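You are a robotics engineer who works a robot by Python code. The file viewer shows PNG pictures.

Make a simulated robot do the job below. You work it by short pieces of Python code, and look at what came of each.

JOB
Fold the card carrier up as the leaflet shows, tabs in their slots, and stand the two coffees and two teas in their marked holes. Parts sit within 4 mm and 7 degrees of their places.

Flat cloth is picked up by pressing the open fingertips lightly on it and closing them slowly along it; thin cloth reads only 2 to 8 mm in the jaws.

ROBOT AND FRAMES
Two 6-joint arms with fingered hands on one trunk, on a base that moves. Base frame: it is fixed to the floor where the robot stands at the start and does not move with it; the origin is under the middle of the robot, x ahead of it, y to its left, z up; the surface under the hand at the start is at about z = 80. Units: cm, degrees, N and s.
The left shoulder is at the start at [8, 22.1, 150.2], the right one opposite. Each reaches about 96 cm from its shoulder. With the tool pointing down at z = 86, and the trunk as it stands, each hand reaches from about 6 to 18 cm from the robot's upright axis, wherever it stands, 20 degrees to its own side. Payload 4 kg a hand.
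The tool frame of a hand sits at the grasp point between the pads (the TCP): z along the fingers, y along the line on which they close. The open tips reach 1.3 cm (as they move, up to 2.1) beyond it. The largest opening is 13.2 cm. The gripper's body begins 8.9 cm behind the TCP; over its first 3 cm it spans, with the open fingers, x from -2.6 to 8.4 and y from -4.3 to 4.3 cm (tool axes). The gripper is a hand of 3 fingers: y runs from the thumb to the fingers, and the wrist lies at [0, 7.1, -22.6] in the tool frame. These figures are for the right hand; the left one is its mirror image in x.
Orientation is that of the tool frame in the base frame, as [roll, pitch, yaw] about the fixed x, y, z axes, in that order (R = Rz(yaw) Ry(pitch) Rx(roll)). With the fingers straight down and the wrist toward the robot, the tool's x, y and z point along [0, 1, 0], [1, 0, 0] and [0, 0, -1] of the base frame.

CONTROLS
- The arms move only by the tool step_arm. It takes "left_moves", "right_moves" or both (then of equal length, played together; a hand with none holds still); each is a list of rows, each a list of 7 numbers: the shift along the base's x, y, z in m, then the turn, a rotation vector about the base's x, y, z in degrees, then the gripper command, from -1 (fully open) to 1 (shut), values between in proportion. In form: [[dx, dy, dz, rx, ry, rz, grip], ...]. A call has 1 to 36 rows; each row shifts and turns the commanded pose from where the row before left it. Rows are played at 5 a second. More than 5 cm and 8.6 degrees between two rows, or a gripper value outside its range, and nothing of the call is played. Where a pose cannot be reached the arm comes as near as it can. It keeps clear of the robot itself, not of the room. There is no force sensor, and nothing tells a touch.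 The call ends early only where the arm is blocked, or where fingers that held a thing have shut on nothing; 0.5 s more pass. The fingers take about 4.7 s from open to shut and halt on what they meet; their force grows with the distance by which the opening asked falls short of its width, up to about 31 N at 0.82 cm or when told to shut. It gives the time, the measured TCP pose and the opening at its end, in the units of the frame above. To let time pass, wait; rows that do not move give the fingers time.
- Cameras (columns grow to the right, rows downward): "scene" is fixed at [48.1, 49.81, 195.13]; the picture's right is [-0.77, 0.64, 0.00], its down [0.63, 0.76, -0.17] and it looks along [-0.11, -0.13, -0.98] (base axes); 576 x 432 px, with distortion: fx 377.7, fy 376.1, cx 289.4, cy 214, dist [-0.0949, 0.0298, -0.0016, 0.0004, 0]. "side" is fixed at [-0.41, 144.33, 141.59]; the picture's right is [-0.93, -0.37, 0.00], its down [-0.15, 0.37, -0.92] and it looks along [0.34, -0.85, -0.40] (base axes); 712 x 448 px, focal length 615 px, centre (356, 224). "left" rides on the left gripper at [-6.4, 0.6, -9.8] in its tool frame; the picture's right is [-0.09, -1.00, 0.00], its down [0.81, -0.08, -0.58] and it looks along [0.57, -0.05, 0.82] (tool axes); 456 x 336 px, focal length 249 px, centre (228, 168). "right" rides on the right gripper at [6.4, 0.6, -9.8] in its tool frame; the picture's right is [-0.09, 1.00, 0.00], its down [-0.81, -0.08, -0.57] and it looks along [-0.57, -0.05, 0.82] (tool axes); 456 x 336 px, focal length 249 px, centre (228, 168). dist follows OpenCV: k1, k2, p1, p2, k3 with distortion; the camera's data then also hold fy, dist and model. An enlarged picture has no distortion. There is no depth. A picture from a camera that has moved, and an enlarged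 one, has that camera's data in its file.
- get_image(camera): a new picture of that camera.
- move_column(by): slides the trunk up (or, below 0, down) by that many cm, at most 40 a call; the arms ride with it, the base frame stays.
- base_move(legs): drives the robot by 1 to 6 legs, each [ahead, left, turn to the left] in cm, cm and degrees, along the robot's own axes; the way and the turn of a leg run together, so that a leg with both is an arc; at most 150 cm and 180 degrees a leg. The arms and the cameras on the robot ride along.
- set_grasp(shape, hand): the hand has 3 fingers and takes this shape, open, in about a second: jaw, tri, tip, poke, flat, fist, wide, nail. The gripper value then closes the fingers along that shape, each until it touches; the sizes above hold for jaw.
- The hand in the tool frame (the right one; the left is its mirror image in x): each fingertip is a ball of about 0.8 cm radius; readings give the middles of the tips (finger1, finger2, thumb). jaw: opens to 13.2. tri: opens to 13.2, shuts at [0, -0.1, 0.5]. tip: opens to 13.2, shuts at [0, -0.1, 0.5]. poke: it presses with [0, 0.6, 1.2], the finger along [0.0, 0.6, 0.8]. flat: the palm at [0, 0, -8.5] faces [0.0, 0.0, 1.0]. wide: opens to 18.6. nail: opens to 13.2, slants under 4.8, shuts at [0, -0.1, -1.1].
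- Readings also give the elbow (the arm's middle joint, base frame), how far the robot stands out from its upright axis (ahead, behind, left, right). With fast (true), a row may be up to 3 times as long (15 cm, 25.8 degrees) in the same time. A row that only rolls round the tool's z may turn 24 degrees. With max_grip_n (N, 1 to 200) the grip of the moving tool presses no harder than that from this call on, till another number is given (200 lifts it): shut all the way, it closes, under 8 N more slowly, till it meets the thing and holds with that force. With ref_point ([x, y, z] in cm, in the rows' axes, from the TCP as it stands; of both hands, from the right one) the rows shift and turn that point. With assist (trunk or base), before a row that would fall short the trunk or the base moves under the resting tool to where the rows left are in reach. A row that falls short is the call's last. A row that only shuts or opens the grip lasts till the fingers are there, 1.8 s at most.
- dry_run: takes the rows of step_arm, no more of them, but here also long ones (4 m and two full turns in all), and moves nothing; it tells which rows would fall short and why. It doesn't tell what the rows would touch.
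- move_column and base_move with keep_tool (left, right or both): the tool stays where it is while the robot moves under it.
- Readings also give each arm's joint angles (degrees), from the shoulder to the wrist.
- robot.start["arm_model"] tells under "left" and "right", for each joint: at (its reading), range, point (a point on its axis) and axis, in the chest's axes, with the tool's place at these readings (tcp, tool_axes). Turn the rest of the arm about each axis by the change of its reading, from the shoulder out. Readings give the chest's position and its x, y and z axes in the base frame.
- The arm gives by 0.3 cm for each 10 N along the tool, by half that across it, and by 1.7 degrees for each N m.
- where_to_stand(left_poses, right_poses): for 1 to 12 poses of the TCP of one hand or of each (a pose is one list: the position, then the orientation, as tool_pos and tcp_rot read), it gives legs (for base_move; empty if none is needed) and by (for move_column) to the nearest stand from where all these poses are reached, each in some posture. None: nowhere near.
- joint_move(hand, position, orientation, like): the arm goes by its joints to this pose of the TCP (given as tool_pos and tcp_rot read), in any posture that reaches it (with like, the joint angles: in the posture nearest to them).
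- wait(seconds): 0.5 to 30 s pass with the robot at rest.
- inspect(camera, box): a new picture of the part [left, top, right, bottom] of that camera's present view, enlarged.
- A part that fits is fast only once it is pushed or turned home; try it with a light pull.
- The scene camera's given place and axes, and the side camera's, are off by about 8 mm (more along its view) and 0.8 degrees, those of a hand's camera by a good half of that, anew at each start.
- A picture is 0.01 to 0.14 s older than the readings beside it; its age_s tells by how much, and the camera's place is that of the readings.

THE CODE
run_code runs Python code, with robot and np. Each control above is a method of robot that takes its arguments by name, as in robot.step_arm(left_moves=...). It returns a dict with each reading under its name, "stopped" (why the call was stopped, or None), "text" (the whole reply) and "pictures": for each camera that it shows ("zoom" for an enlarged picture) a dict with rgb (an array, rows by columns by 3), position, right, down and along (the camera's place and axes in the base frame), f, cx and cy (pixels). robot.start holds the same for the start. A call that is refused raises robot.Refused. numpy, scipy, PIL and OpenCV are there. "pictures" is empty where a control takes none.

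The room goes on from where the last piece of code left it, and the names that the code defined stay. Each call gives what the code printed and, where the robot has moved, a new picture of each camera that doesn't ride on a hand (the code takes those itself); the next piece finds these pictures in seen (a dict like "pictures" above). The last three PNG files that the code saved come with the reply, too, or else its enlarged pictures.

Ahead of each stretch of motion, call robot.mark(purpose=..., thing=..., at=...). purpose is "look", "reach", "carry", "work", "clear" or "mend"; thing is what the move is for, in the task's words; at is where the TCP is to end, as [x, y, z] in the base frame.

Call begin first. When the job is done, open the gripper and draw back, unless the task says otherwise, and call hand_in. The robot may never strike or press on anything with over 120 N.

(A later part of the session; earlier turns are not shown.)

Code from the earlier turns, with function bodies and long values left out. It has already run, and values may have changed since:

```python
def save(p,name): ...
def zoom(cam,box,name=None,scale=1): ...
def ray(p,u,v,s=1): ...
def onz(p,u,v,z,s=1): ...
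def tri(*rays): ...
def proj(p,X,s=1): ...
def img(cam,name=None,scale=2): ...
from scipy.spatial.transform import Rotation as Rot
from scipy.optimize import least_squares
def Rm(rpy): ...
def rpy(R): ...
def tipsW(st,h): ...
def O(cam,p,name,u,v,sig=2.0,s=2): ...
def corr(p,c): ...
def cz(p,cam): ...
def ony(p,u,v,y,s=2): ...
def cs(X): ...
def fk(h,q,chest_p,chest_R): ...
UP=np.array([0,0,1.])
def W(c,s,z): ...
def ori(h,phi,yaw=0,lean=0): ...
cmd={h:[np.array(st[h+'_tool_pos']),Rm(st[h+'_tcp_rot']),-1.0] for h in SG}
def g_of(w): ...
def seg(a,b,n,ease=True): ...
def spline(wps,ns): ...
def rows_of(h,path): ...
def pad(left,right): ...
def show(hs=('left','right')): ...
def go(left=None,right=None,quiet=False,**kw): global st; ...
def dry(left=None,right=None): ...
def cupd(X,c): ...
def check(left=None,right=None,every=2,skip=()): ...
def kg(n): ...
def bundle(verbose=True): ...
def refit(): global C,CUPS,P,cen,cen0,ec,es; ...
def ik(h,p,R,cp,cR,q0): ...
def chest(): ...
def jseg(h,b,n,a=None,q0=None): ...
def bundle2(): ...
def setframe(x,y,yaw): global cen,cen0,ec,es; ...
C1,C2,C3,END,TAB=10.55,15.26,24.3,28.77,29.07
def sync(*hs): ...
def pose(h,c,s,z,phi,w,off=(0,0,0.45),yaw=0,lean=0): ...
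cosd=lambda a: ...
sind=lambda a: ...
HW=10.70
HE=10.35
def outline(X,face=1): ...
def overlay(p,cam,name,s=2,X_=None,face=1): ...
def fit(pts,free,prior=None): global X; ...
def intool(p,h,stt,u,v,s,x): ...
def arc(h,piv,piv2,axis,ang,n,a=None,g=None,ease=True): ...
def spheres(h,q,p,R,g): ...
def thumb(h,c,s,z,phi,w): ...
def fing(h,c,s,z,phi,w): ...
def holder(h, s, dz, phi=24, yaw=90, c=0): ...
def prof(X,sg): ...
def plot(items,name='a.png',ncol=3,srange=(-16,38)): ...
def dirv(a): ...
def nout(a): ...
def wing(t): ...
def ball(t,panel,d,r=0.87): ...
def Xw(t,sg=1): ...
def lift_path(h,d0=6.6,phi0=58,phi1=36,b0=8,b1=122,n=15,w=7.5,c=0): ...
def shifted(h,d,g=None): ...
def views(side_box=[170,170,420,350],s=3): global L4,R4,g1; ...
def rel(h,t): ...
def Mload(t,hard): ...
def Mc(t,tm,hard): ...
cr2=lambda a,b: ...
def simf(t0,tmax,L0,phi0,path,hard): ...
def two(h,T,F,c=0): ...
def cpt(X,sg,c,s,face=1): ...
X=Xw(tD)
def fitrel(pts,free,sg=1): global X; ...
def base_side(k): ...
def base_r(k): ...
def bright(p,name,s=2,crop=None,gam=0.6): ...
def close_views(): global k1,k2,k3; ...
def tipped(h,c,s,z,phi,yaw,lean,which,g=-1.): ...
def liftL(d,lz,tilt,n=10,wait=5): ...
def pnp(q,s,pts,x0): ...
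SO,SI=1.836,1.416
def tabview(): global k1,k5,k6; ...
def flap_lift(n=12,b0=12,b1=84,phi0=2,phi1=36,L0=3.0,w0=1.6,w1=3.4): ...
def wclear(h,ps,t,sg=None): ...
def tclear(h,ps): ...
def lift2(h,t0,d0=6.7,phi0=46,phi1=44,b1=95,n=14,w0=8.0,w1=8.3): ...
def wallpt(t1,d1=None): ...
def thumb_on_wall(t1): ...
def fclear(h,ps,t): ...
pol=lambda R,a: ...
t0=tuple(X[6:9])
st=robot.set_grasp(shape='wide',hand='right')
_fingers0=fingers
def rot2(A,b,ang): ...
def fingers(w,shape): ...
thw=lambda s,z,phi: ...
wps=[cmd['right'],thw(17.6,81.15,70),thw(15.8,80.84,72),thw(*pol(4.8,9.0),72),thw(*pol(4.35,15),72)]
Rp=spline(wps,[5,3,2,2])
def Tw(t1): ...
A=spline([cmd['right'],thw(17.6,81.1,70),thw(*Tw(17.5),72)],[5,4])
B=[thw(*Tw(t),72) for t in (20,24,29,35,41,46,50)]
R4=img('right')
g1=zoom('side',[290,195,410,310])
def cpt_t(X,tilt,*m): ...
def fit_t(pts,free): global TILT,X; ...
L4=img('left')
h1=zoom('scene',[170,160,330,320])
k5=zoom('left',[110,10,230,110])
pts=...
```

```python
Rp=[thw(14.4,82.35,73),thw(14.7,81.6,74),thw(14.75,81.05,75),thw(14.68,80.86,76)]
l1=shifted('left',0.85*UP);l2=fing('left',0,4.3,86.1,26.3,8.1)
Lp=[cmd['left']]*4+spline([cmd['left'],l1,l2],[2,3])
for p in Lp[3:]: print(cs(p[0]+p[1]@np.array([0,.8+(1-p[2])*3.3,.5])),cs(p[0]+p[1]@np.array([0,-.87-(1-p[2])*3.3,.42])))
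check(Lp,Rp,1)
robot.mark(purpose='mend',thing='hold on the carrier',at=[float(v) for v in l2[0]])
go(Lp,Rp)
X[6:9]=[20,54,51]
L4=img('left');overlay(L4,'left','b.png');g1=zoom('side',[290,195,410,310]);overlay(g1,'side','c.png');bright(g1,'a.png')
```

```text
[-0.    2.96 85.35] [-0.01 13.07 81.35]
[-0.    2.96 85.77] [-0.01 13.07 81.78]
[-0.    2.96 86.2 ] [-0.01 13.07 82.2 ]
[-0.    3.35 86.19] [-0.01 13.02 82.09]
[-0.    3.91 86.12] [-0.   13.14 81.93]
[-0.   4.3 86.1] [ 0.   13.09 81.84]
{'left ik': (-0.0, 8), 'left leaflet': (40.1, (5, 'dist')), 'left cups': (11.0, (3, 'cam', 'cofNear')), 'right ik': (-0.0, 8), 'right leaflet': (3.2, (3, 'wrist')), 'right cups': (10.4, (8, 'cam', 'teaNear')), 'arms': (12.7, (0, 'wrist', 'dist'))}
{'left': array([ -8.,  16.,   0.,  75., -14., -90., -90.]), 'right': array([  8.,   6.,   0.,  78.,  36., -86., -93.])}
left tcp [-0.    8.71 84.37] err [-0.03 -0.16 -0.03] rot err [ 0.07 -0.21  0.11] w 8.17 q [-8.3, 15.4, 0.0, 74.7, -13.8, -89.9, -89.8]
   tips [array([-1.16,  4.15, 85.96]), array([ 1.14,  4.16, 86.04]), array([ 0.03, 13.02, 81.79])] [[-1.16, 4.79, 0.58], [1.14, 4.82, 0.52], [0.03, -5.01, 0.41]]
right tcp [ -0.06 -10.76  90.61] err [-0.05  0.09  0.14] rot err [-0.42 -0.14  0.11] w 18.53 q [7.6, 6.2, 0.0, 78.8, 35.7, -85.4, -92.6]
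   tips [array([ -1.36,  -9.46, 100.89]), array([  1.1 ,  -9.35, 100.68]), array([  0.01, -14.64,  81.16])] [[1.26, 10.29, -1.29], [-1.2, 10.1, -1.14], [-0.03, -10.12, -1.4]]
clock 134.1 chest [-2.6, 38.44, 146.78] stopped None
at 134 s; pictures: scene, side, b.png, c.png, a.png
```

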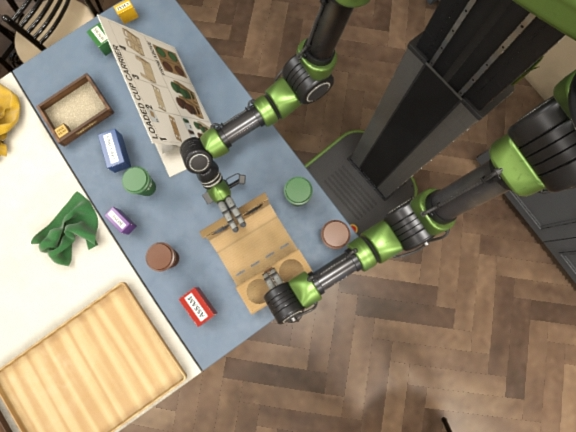

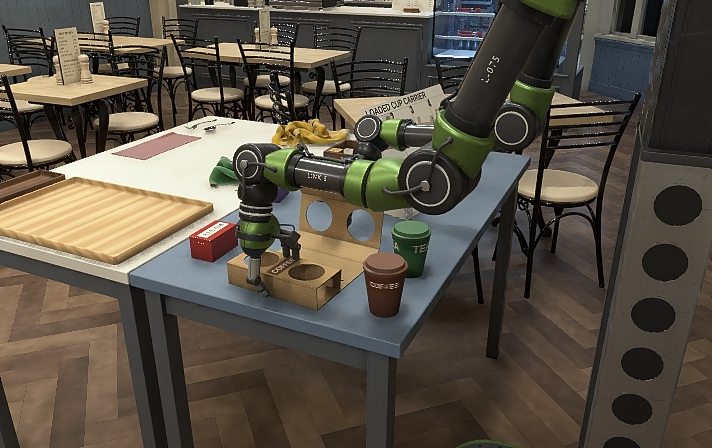

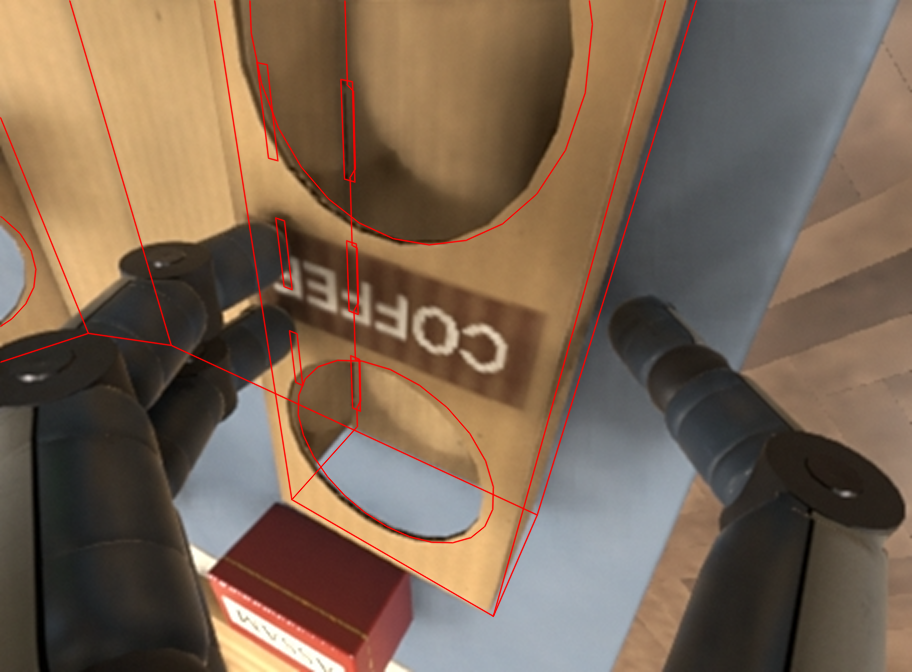

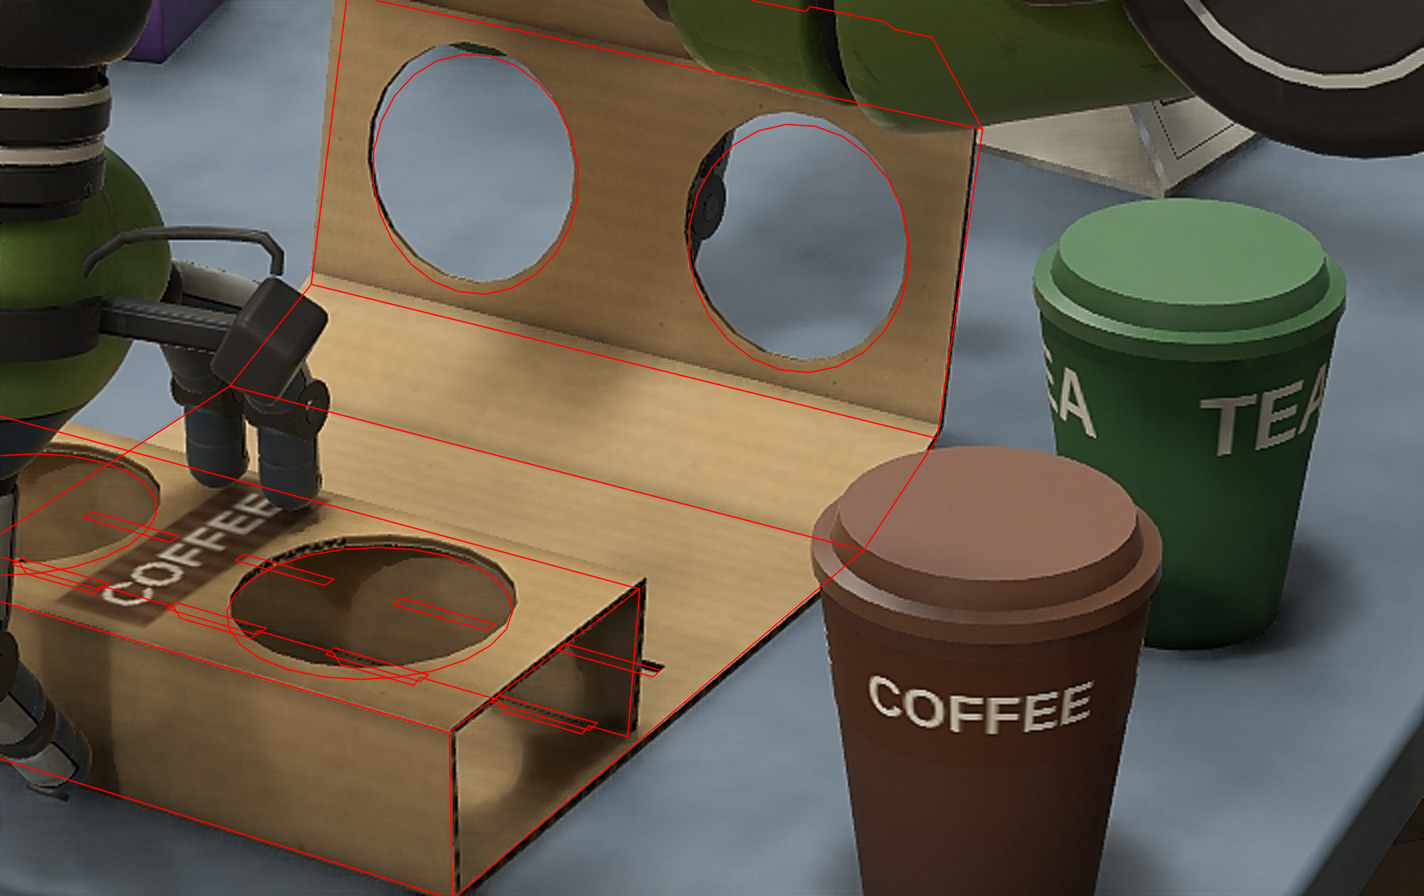

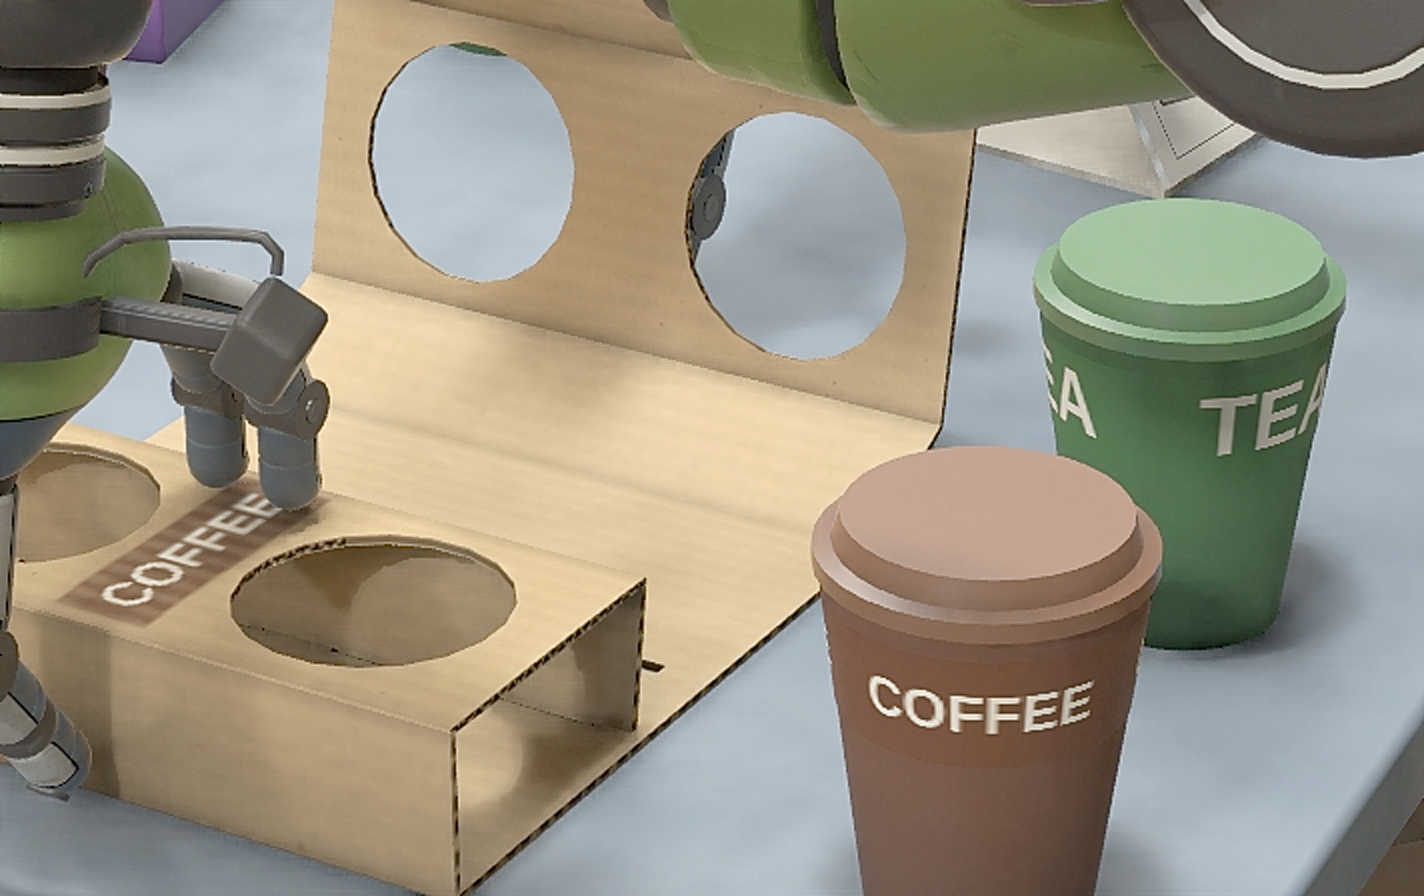

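```python
pts=[(g1,'side',2,(942,426),(-1,-HW,C2,0)),(g1,'side',2,(455,734),(1,-HW,C2,0)),(g1,'side',2,(644,582),(1,-HW,C3,0)),(g1,'side',2,(665,666),(-1,-9.29,SO,1)),(g1,'side',2,(636,731),(1,-HE,END,0)),(g1,'side',2,(471,162),(-1,5.49,19.8,1)),(g1,'side',2,(796,236),(-1,-5.49,19.8,1)),(g1,'side',2,(374,601),(1,-5.49,19.8,-1))]
fit_t(pts,[0,1,2,6,7]);setframe(*X[:3]);rel('right',X[6:9]);rel('left',X[3:6])
HL=fing('left',0,2.95,85.12,26.0,8.1)
print(cs(HL[0]+HL[1]@np.array([0,-.87-4.05,.42])),cs(cmd['right'][0]+cmd['right'][1]@np.array([0,-10.25,-1.4])))
def Tw(t1):
    sl=0.6*np.clip((t1-45)/30,0,1)
    return wing((t1,0,0))[1]+np.array([0.45,-1.05])-sl*dirv(t1)
print([Tw(t).round(2) for t in (23,28,34,41,48,54,58)])
```

```text
X [50.96 42.31 -8.08 89.08 91.7  88.66 22.97 54.2  51.  ] tilt 0.49710492157562014 off [ 0.  0. -0.] res [0.04 0.05 0.03 0.04 0.   0.01 0.01 0.04]
origin [-0.1   0.95  0.  ] {'c1': array([-0.06, -9.6 , 80.36]), 'c2': array([ -0.04, -13.92,  82.24]), 'c3': array([ -0.04, -15.85,  91.07]), 'tip': array([ -0.05, -12.87,  94.79]), 'Lc3': array([-0.11,  2.57, 84.85]), 'Lc1': array([-0.14, 11.5 , 80.18])}
f1 [ 10.4  100.89] [(7.95, -19.13), (17.41, -8.57), (11.92, 1.11)]
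f2 [ 10.31 100.68] [(7.78, -18.97), (17.18, -8.61), (11.81, 0.91)]
th [15.58 81.16] [(5.02, 1.07), (-0.69, 0.87), (-6.8, -7.01)]
wing  [[10.55, 80.18], [14.89, 82.02], [16.89, 90.83], [13.95, 94.58]]
f1 [ 3.21 85.96] [(5.66, -7.43), (7.4, 1.17), (-1.21, -1.61)]
f2 [ 3.2  86.04] [(5.74, -7.44), (7.41, 1.25), (-1.28, -1.6)]
th [12.08 81.79] [(1.63, 1.5), (-1.41, -3.12), (2.87, -10.52)]
wing  [[10.55, 80.18], [10.63, 84.89], [1.59, 84.77], [1.54, 80.0]]
[-0.   11.77 80.91] [  0.04 -15.63  80.86]
[array([15.34, 80.97]), array([15.16, 81.34]), array([14.9 , 81.76]), array([14.55, 82.22]), array([14.11, 82.59]), array([13.66, 82.79]), array([13.36, 82.9 ])]
at 134 s; pictures: none, as the robot has not moved
```

```python
HL=fing('left',0,2.85,85.15,26.0,8.1)
Tw=lambda t1:wing((t1,0,0))[1]+np.array([0.68,-1.28])
B=[thw(*Tw(t),76) for t in (26,30,35,41,47,53,58,63,66)]
Lp=seg(cmd['left'],HL,3);Rp=[cmd['right']]*3+B
check(Lp,Rp,2)
robot.mark(purpose='work',thing='right wall, folded up',at=[float(v) for v in B[-1][0]])
go(Lp,Rp)
X[6:9]=[60,54,51]
L4=img('left');overlay(L4,'left','b.png');g1=zoom('side',[290,195,410,310]);overlay(g1,'side','c.png');bright(g1,'a.png')
```

```text
{'left ik': (-0.0, 11), 'left leaflet': (40.9, (2, 'dist')), 'left cups': (11.1, (2, 'cam', 'cofNear')), 'right ik': (-0.0, 11), 'right leaflet': (3.3, (2, 'wrist')), 'right cups': (10.0, (11, 'cam', 'teaNear')), 'arms': (12.9, (11, 'wrist', 'dist'))}
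{'left': array([ -9.,  15.,   0.,  73., -14., -89., -89.]), 'right': array([  4.,   6.,   0.,  83.,  36., -87., -88.])}
left tcp [ 0.17  7.47 83.89] err [0.17 0.02 0.42] rot err [-0.85 -0.28  0.18] w 8.11 q [-8.3, 15.2, 0.0, 74.1, -13.2, -88.9, -89.2]
   tips [array([-1.02,  2.9 , 85.62]), array([ 1.34,  2.96, 85.64]), array([ 0.2 , 11.76, 81.27])] [[-1.19, 4.86, 0.51], [1.17, 4.82, 0.48], [0.03, -5.01, 0.41]]
right tcp [-0.04 -9.49 92.9 ] err [-0.06 -0.18  0.09] rot err [-1.41  0.   -0.12] w 18.44 q [4.1, 5.6, 0.0, 83.8, 34.5, -87.0, -87.2]
   tips [array([ -1.33,  -8.  , 103.16]), array([  1.13,  -7.91, 102.94]), array([  0.01, -13.59,  83.27])] [[1.26, 10.29, -1.29], [-1.2, 10.1, -1.14], [-0.02, -10.37, -1.39]]
clock 137.0 chest [-2.7, 38.45, 146.79] stopped None
at 137 s; pictures: scene, side, b.png, c.png, a.png
```

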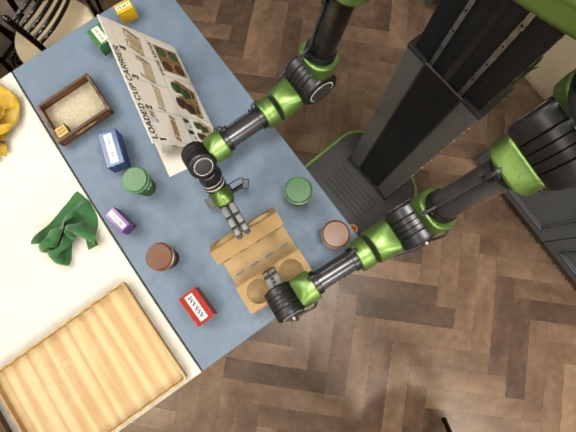

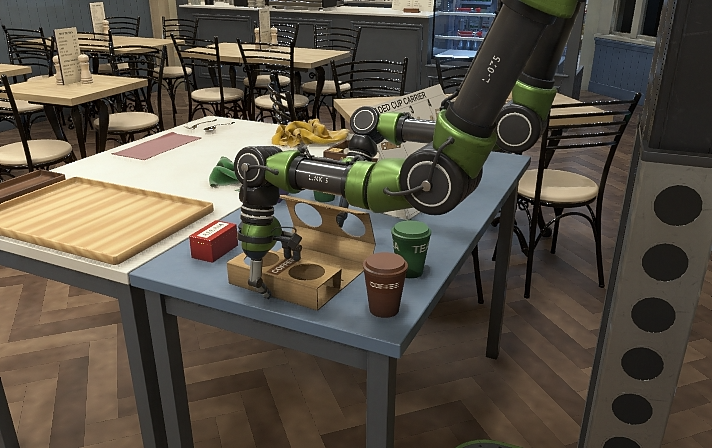

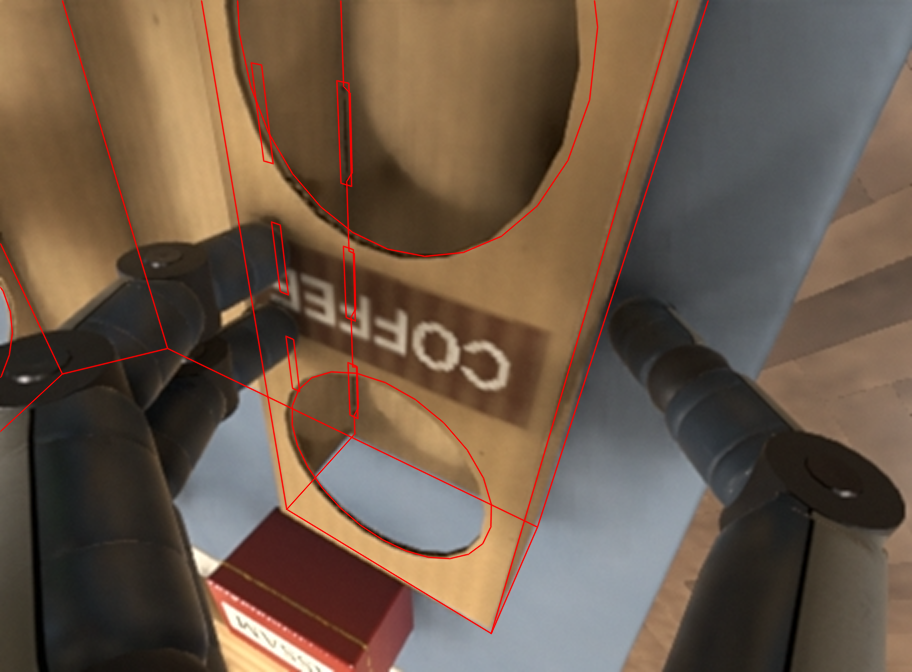

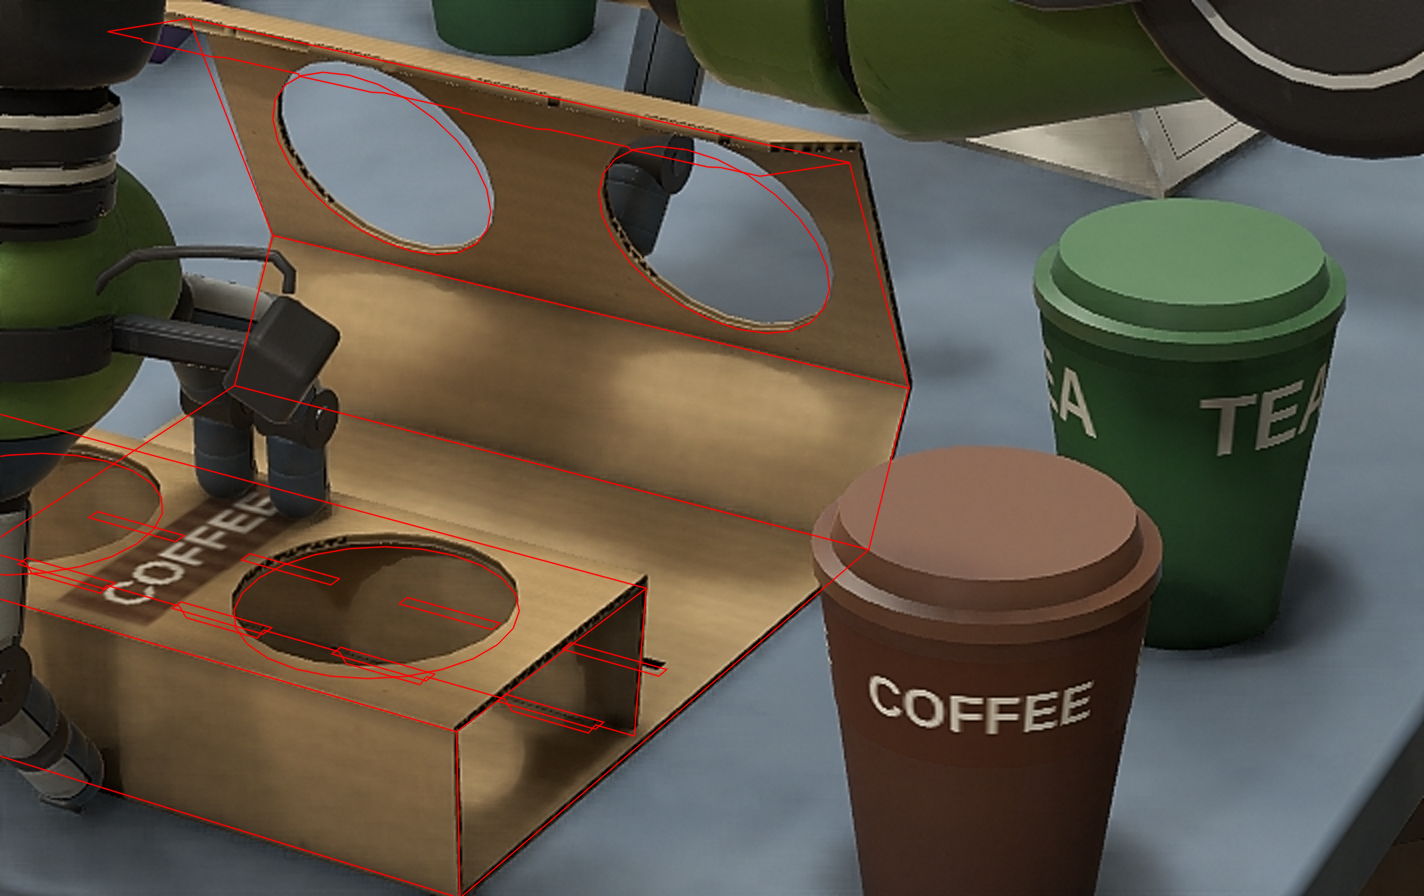

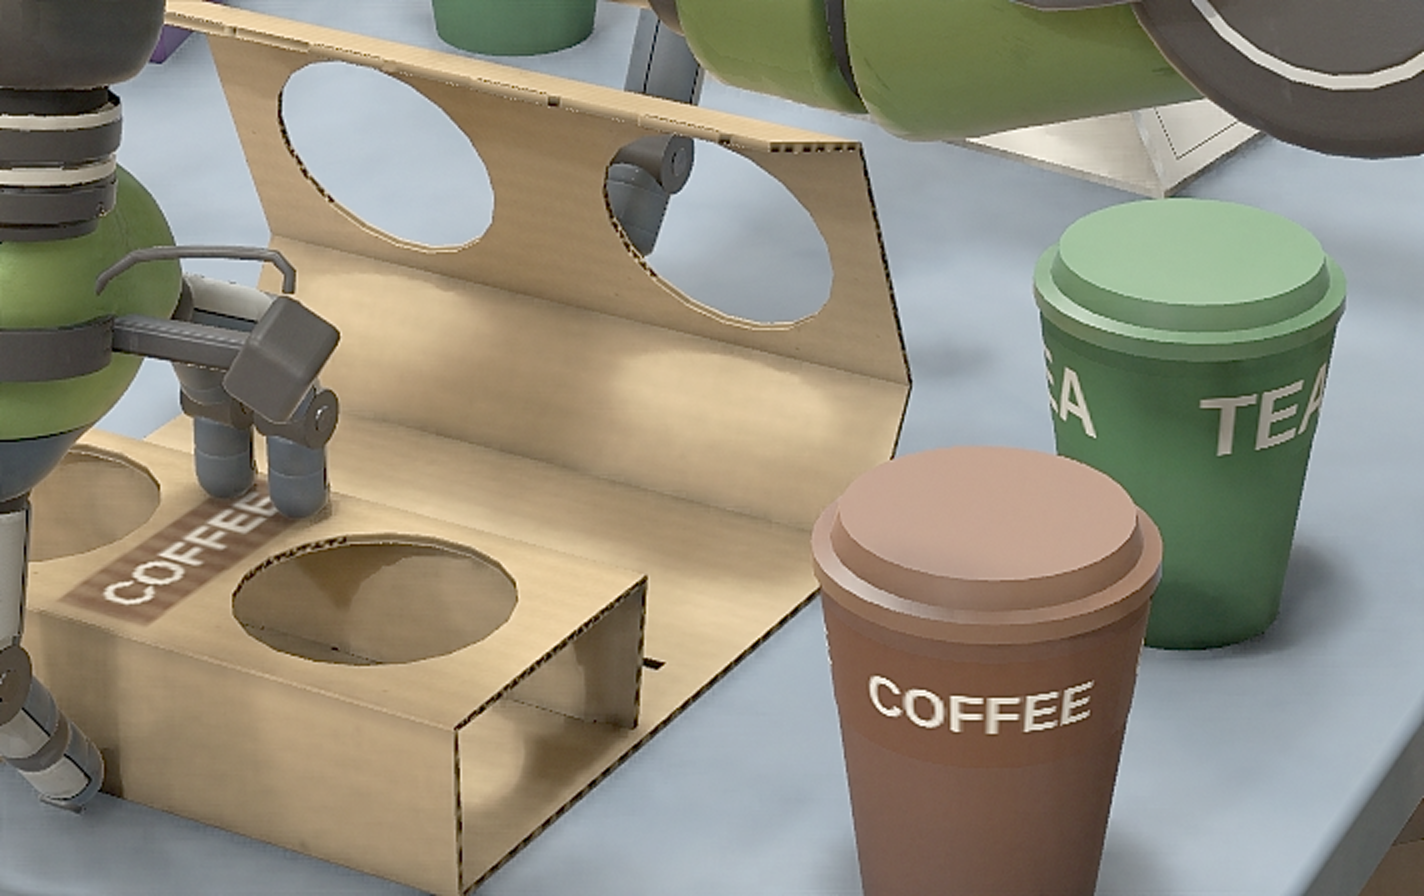

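```python
gw=lambda w:float(1-2*w/18.6)
def thw2(s,z,phi,w,tz): return [*pose('right',0,s,z,phi,13.2,off=(0,-(w/2+.93),tz))[:2],gw(w)]
print(Tw(66),Tw(72))
tg=thw2(*(Tw(72)+[0,-0.1]),66,15.5,-0.9)
Rp=seg(cmd['right'],tg,7,ease=False)
robot.mark(purpose='work',thing='right wall, folded up',at=[float(v) for v in tg[0]])
go(None,Rp,max_grip_n=12)
X[6:9]=[66,54,51]
g1=zoom('side',[290,195,410,310]);overlay(g1,'side','c.png');R4=img('right');overlay(R4,'right','b.png')
```

```text
[13.15 83.2 ] [12.69 83.38]
right tcp [-0.03 -8.36 90.74] err [-0.03 -0.02 -0.1 ] rot err [-0.61 -0.01 -0.12] w 17.39 q [-0.4, 6.1, 0.0, 85.0, 25.2, -87.2, -81.9]
   tips [array([-1.27, -5.11, 99.69]), array([ 1.13, -5.14, 99.54]), array([  0.02, -13.24,  82.42])] [[1.23, 9.49, -0.77], [-1.17, 9.34, -0.73], [-0.04, -9.59, -0.97]]
clock 139.0 chest [-2.61, 38.51, 146.72] stopped None
at 140 s; pictures: scene, side, c.png, b.png
```

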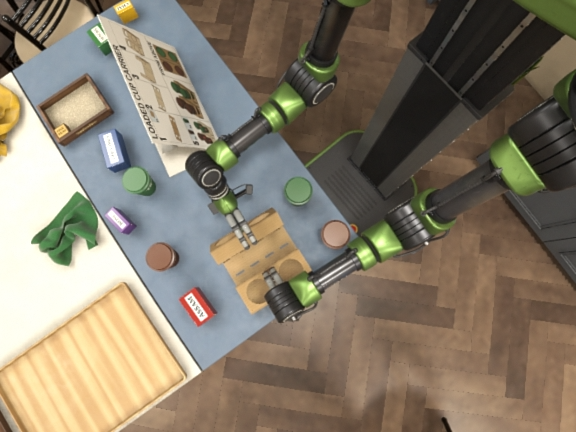

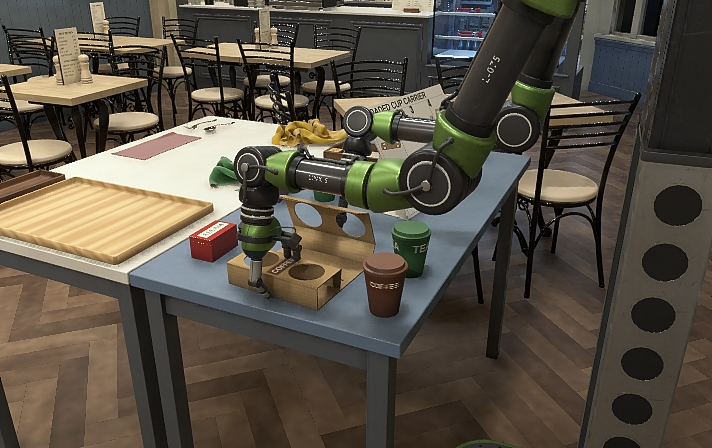

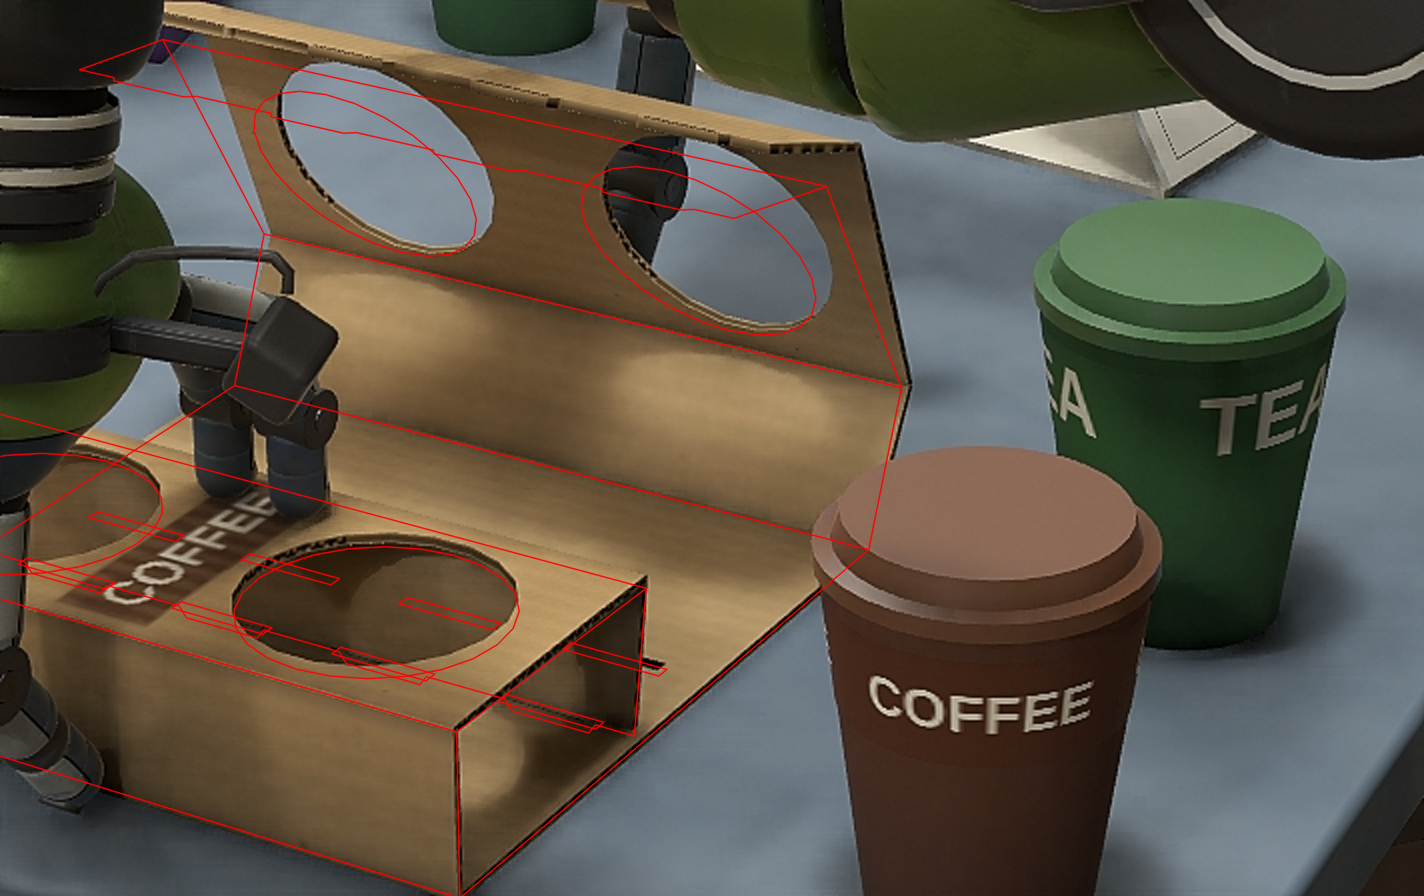

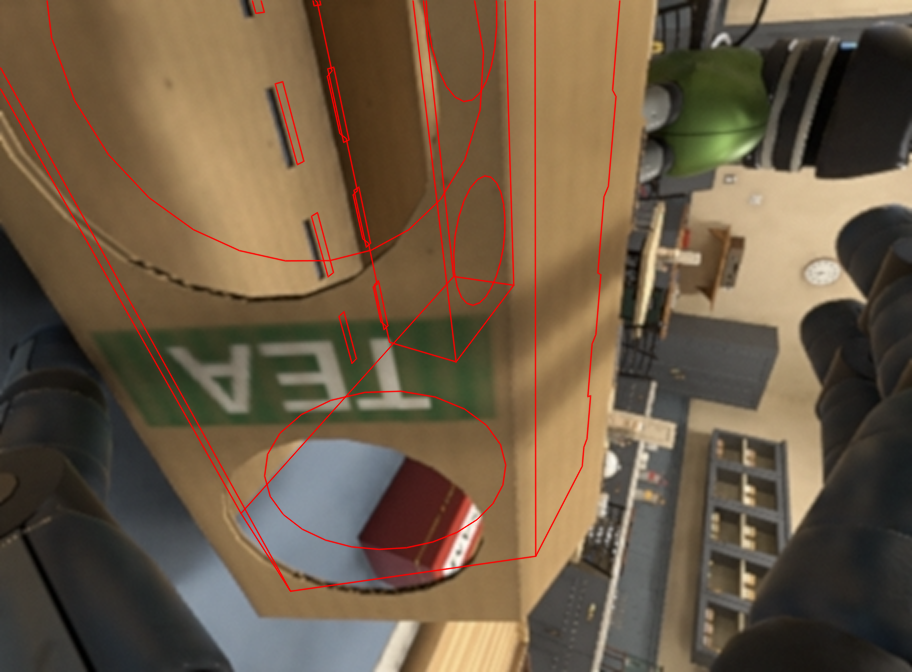

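```python
st=robot.wait(seconds=0.5);show(('right',));R4=img('right','b.png')
```

```text
right tcp [-0.13 -8.5  90.91] err [-0.15 -0.14  0.07] rot err [-0.71 -0.   -0.02] w 16.74 q [-0.4, 6.0, 0.0, 85.1, 25.0, -87.2, -81.9]
   tips [array([-1.35, -5.15, 99.31]), array([ 1.07, -5.15, 99.09]), array([ -0.2 , -13.35,  82.68])] [[1.21, 9.03, -0.47], [-1.21, 8.83, -0.38], [0.08, -9.5, -0.97]]
clock 142.6 chest [-2.58, 38.48, 146.72] stopped None
at 143 s; pictures: scene, side, b.png
```

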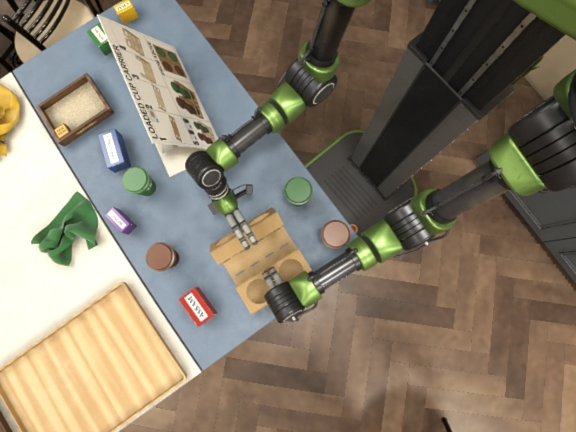

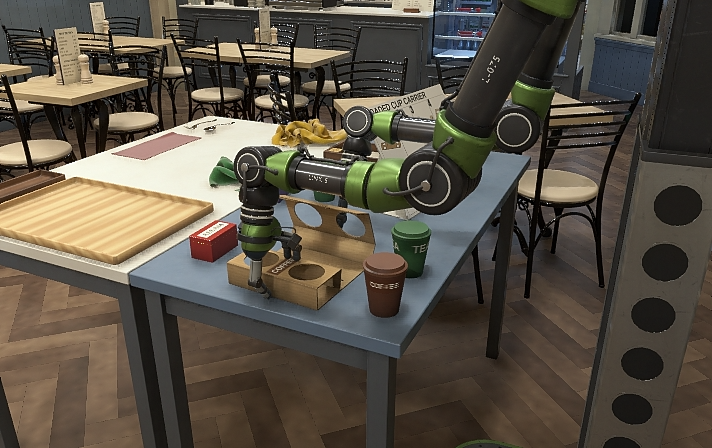

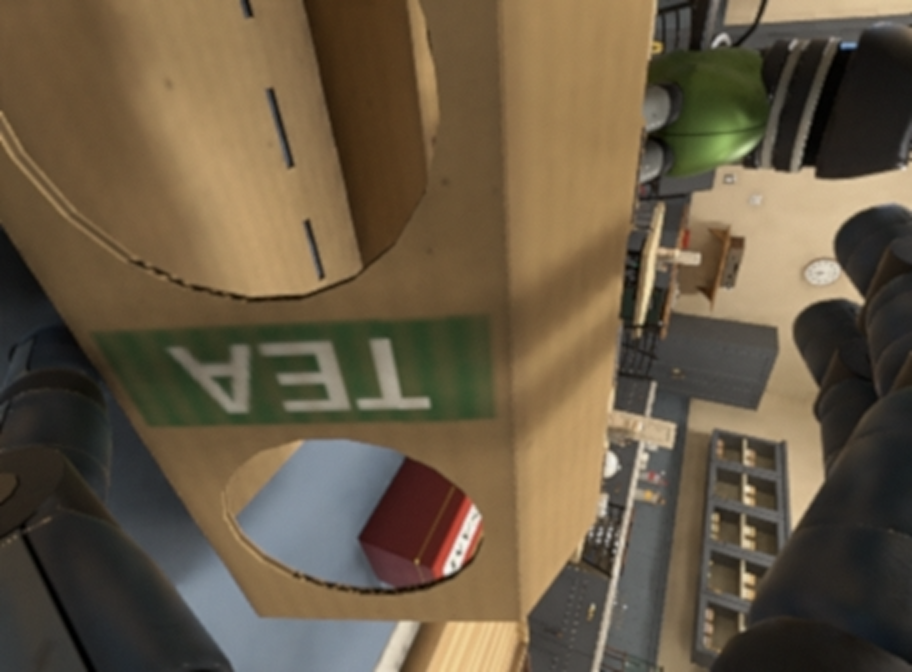

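```python
tz=lambda w:float(np.interp(w,[0,13.2,14.5,16,17.2,18.5],[0.42,0.42,0.05,-0.45,-0.95,-1.4]))
Rp=[thw2(13.35,82.85,66,15.5,-0.6),thw2(13.9,82.6,66,15.5,tz(15.5))]+[thw2(13.95,82.65,66,w,tz(w)) for w in (14.8,14.1,13.5,13.0)]
print([np.round(cs(p[0]),2) for p in [cmd['right']]+Rp]);check(None,Rp,2)
robot.mark(purpose='reach',thing='right wall and flap, straddle grip',at=[float(v) for v in Rp[-1][0]])
go(None,Rp)
X[6:9]=[56,54,51]
g1=zoom('side',[290,195,410,310]);overlay(g1,'side','c.png');R4=img('right');overlay(R4,'right','b.png')
```

```text
[array([ 0.  , -8.33, 90.84]), array([-0.  , -9.27, 90.54]), array([  0.  , -10.11,  90.41]), array([  0.  , -10.52,  90.24]), array([ -0.  , -10.85,  90.01]), array([ -0.  , -11.13,  89.8 ]), array([  0.  , -11.31,  89.61])]
{'left ik': (-0.0, 5), 'left leaflet': (40.9, (0, 'dist')), 'left cups': (11.1, (0, 'cam', 'cofNear')), 'right ik': (-0.0, 5), 'right leaflet': (6.1, (5, 'wrist')), 'right cups': (9.4, (0, 'cam', 'teaNear')), 'arms': (11.3, (0, 'prox', 'dist'))}
{'left': array([ -9.,  15.,   0.,  73., -14., -89., -89.]), 'right': array([  4.,   6.,   0.,  83.,  26., -87., -87.])}
right tcp [ -0.19 -11.14  89.72] err [-0.16  0.2   0.11] rot err [-0.31 -0.06 -0.12] w 13.14 q [3.5, 5.7, 0.0, 83.5, 25.6, -87.1, -86.3]
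   tips [array([-1.35, -7.66, 96.39]), array([ 1.07, -7.64, 96.24]), array([ -0.22, -13.8 ,  82.84])] [[1.16, 7.51, 0.43], [-1.26, 7.38, 0.51], [0.04, -7.36, 0.41]]
clock 144.9 chest [-2.63, 38.55, 146.73] stopped None
at 145 s; pictures: scene, side, c.png, b.png
```

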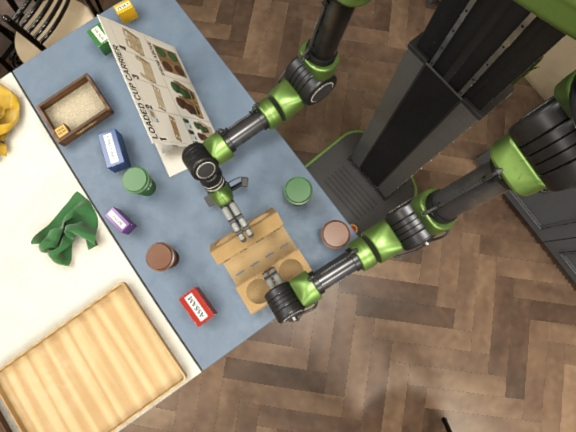

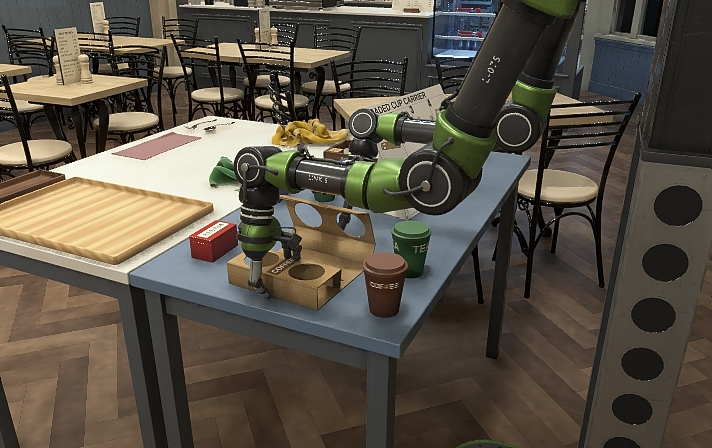

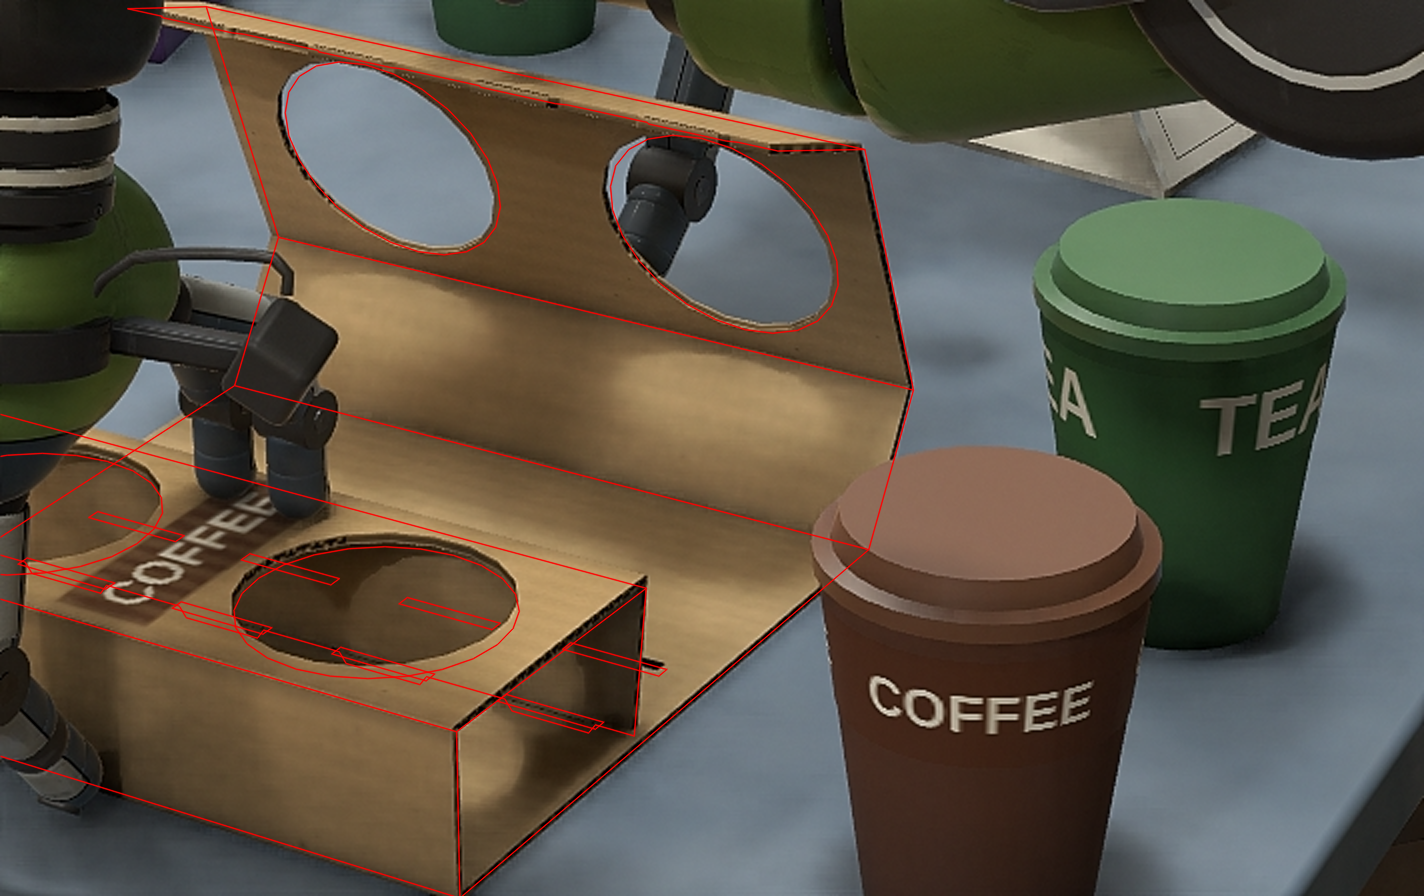

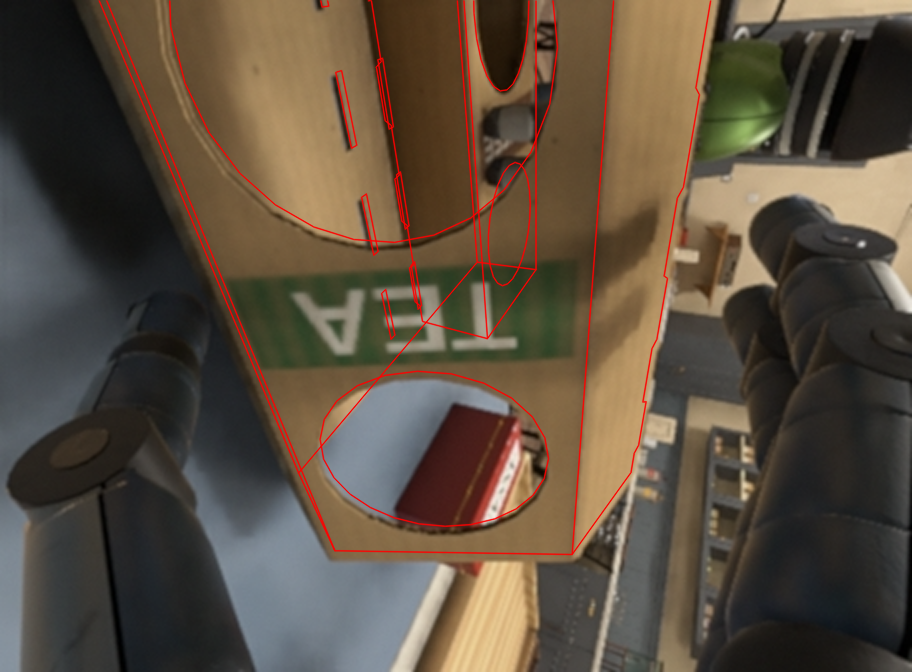

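```python
Rp=[thw2(*ball((58,0,0),1,3.9,0.8),65.5,13.0,0.42)];ts=[(57,54,51)]
for t1 in (60,64,69,75,81,86,89):
    Rp.append(thw2(*ball((t1,0,0),1,3.9,0.5),65.5-(t1-58)*0.97,13.0,0.42));ts.append((t1,54,51))
for p,t in zip(Rp,ts): print(t,fclear('right',p,t),wclear('left',cmd['left'],t,-1))
check(None,Rp,1)
robot.mark(purpose='work',thing='right wall, folded upright',at=[float(v) for v in Rp[-1][0]])
go(None,Rp)
X[6:9]=[88,54,51]
g1=zoom('side',[290,195,410,310]);overlay(g1,'side','c.png');R4=img('right');overlay(R4,'right','b.png');L4=img('left');overlay(L4,'left','a.png')
```

```text
(57, 54, 51) 1.9 (9,)
(60, 54, 51) 2.1 (np.float64(8.62), 'prox', 3, np.float64(1.0))
(64, 54, 51) 2.2 (np.float64(7.6), 'prox', 3, np.float64(1.0))
(69, 54, 51) 2.2 (np.float64(6.33), 'prox', 3, np.float64(1.0))
(75, 54, 51) 2.2 (np.float64(4.89), 'prox', 3, np.float64(1.0))
(81, 54, 51) 2.2 (np.float64(3.4), 'mid', 3, np.float64(1.0))
(86, 54, 51) 2.3 (np.float64(2.19), 'mid', 3, np.float64(1.0))
(89, 54, 51) 2.3 (np.float64(1.53), 'mid', 3, np.float64(1.0))
{'left ik': (-0.0, 7), 'left leaflet': (40.9, (0, 'dist')), 'left cups': (11.1, (0, 'cam', 'cofNear')), 'right ik': (-0.0, 7), 'right leaflet': (7.0, (0, 'wrist')), 'right cups': (9.3, (4, 'cam', 'teaNear')), 'arms': (2.4, (7, 'prox', 'dist'))}
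{'left': array([ -9.,  15.,   0.,  73., -14., -89., -89.]), 'right': array([-17.,  12.,   0.,  85.,  -4., -99., -66.])}
right tcp [ 0.05 -5.43 88.59] err [ 0.03 -0.13 -0.13] rot err [-0.95 -0.07 -0.02] w 13.04 q [-17.3, 12.0, 0.0, 85.0, -5.1, -99.0, -65.3]
   tips [array([-1.18,  0.84, 92.29]), array([ 1.26,  0.89, 92.38]), array([  0.11, -11.23,  84.05])] [[1.22, 7.27, 0.5], [-1.22, 7.36, 0.46], [-0.04, -7.35, 0.46]]
clock 147.1 chest [-2.57, 38.49, 146.72] stopped None
at 147 s; pictures: scene, side, c.png, b.png, a.png
```

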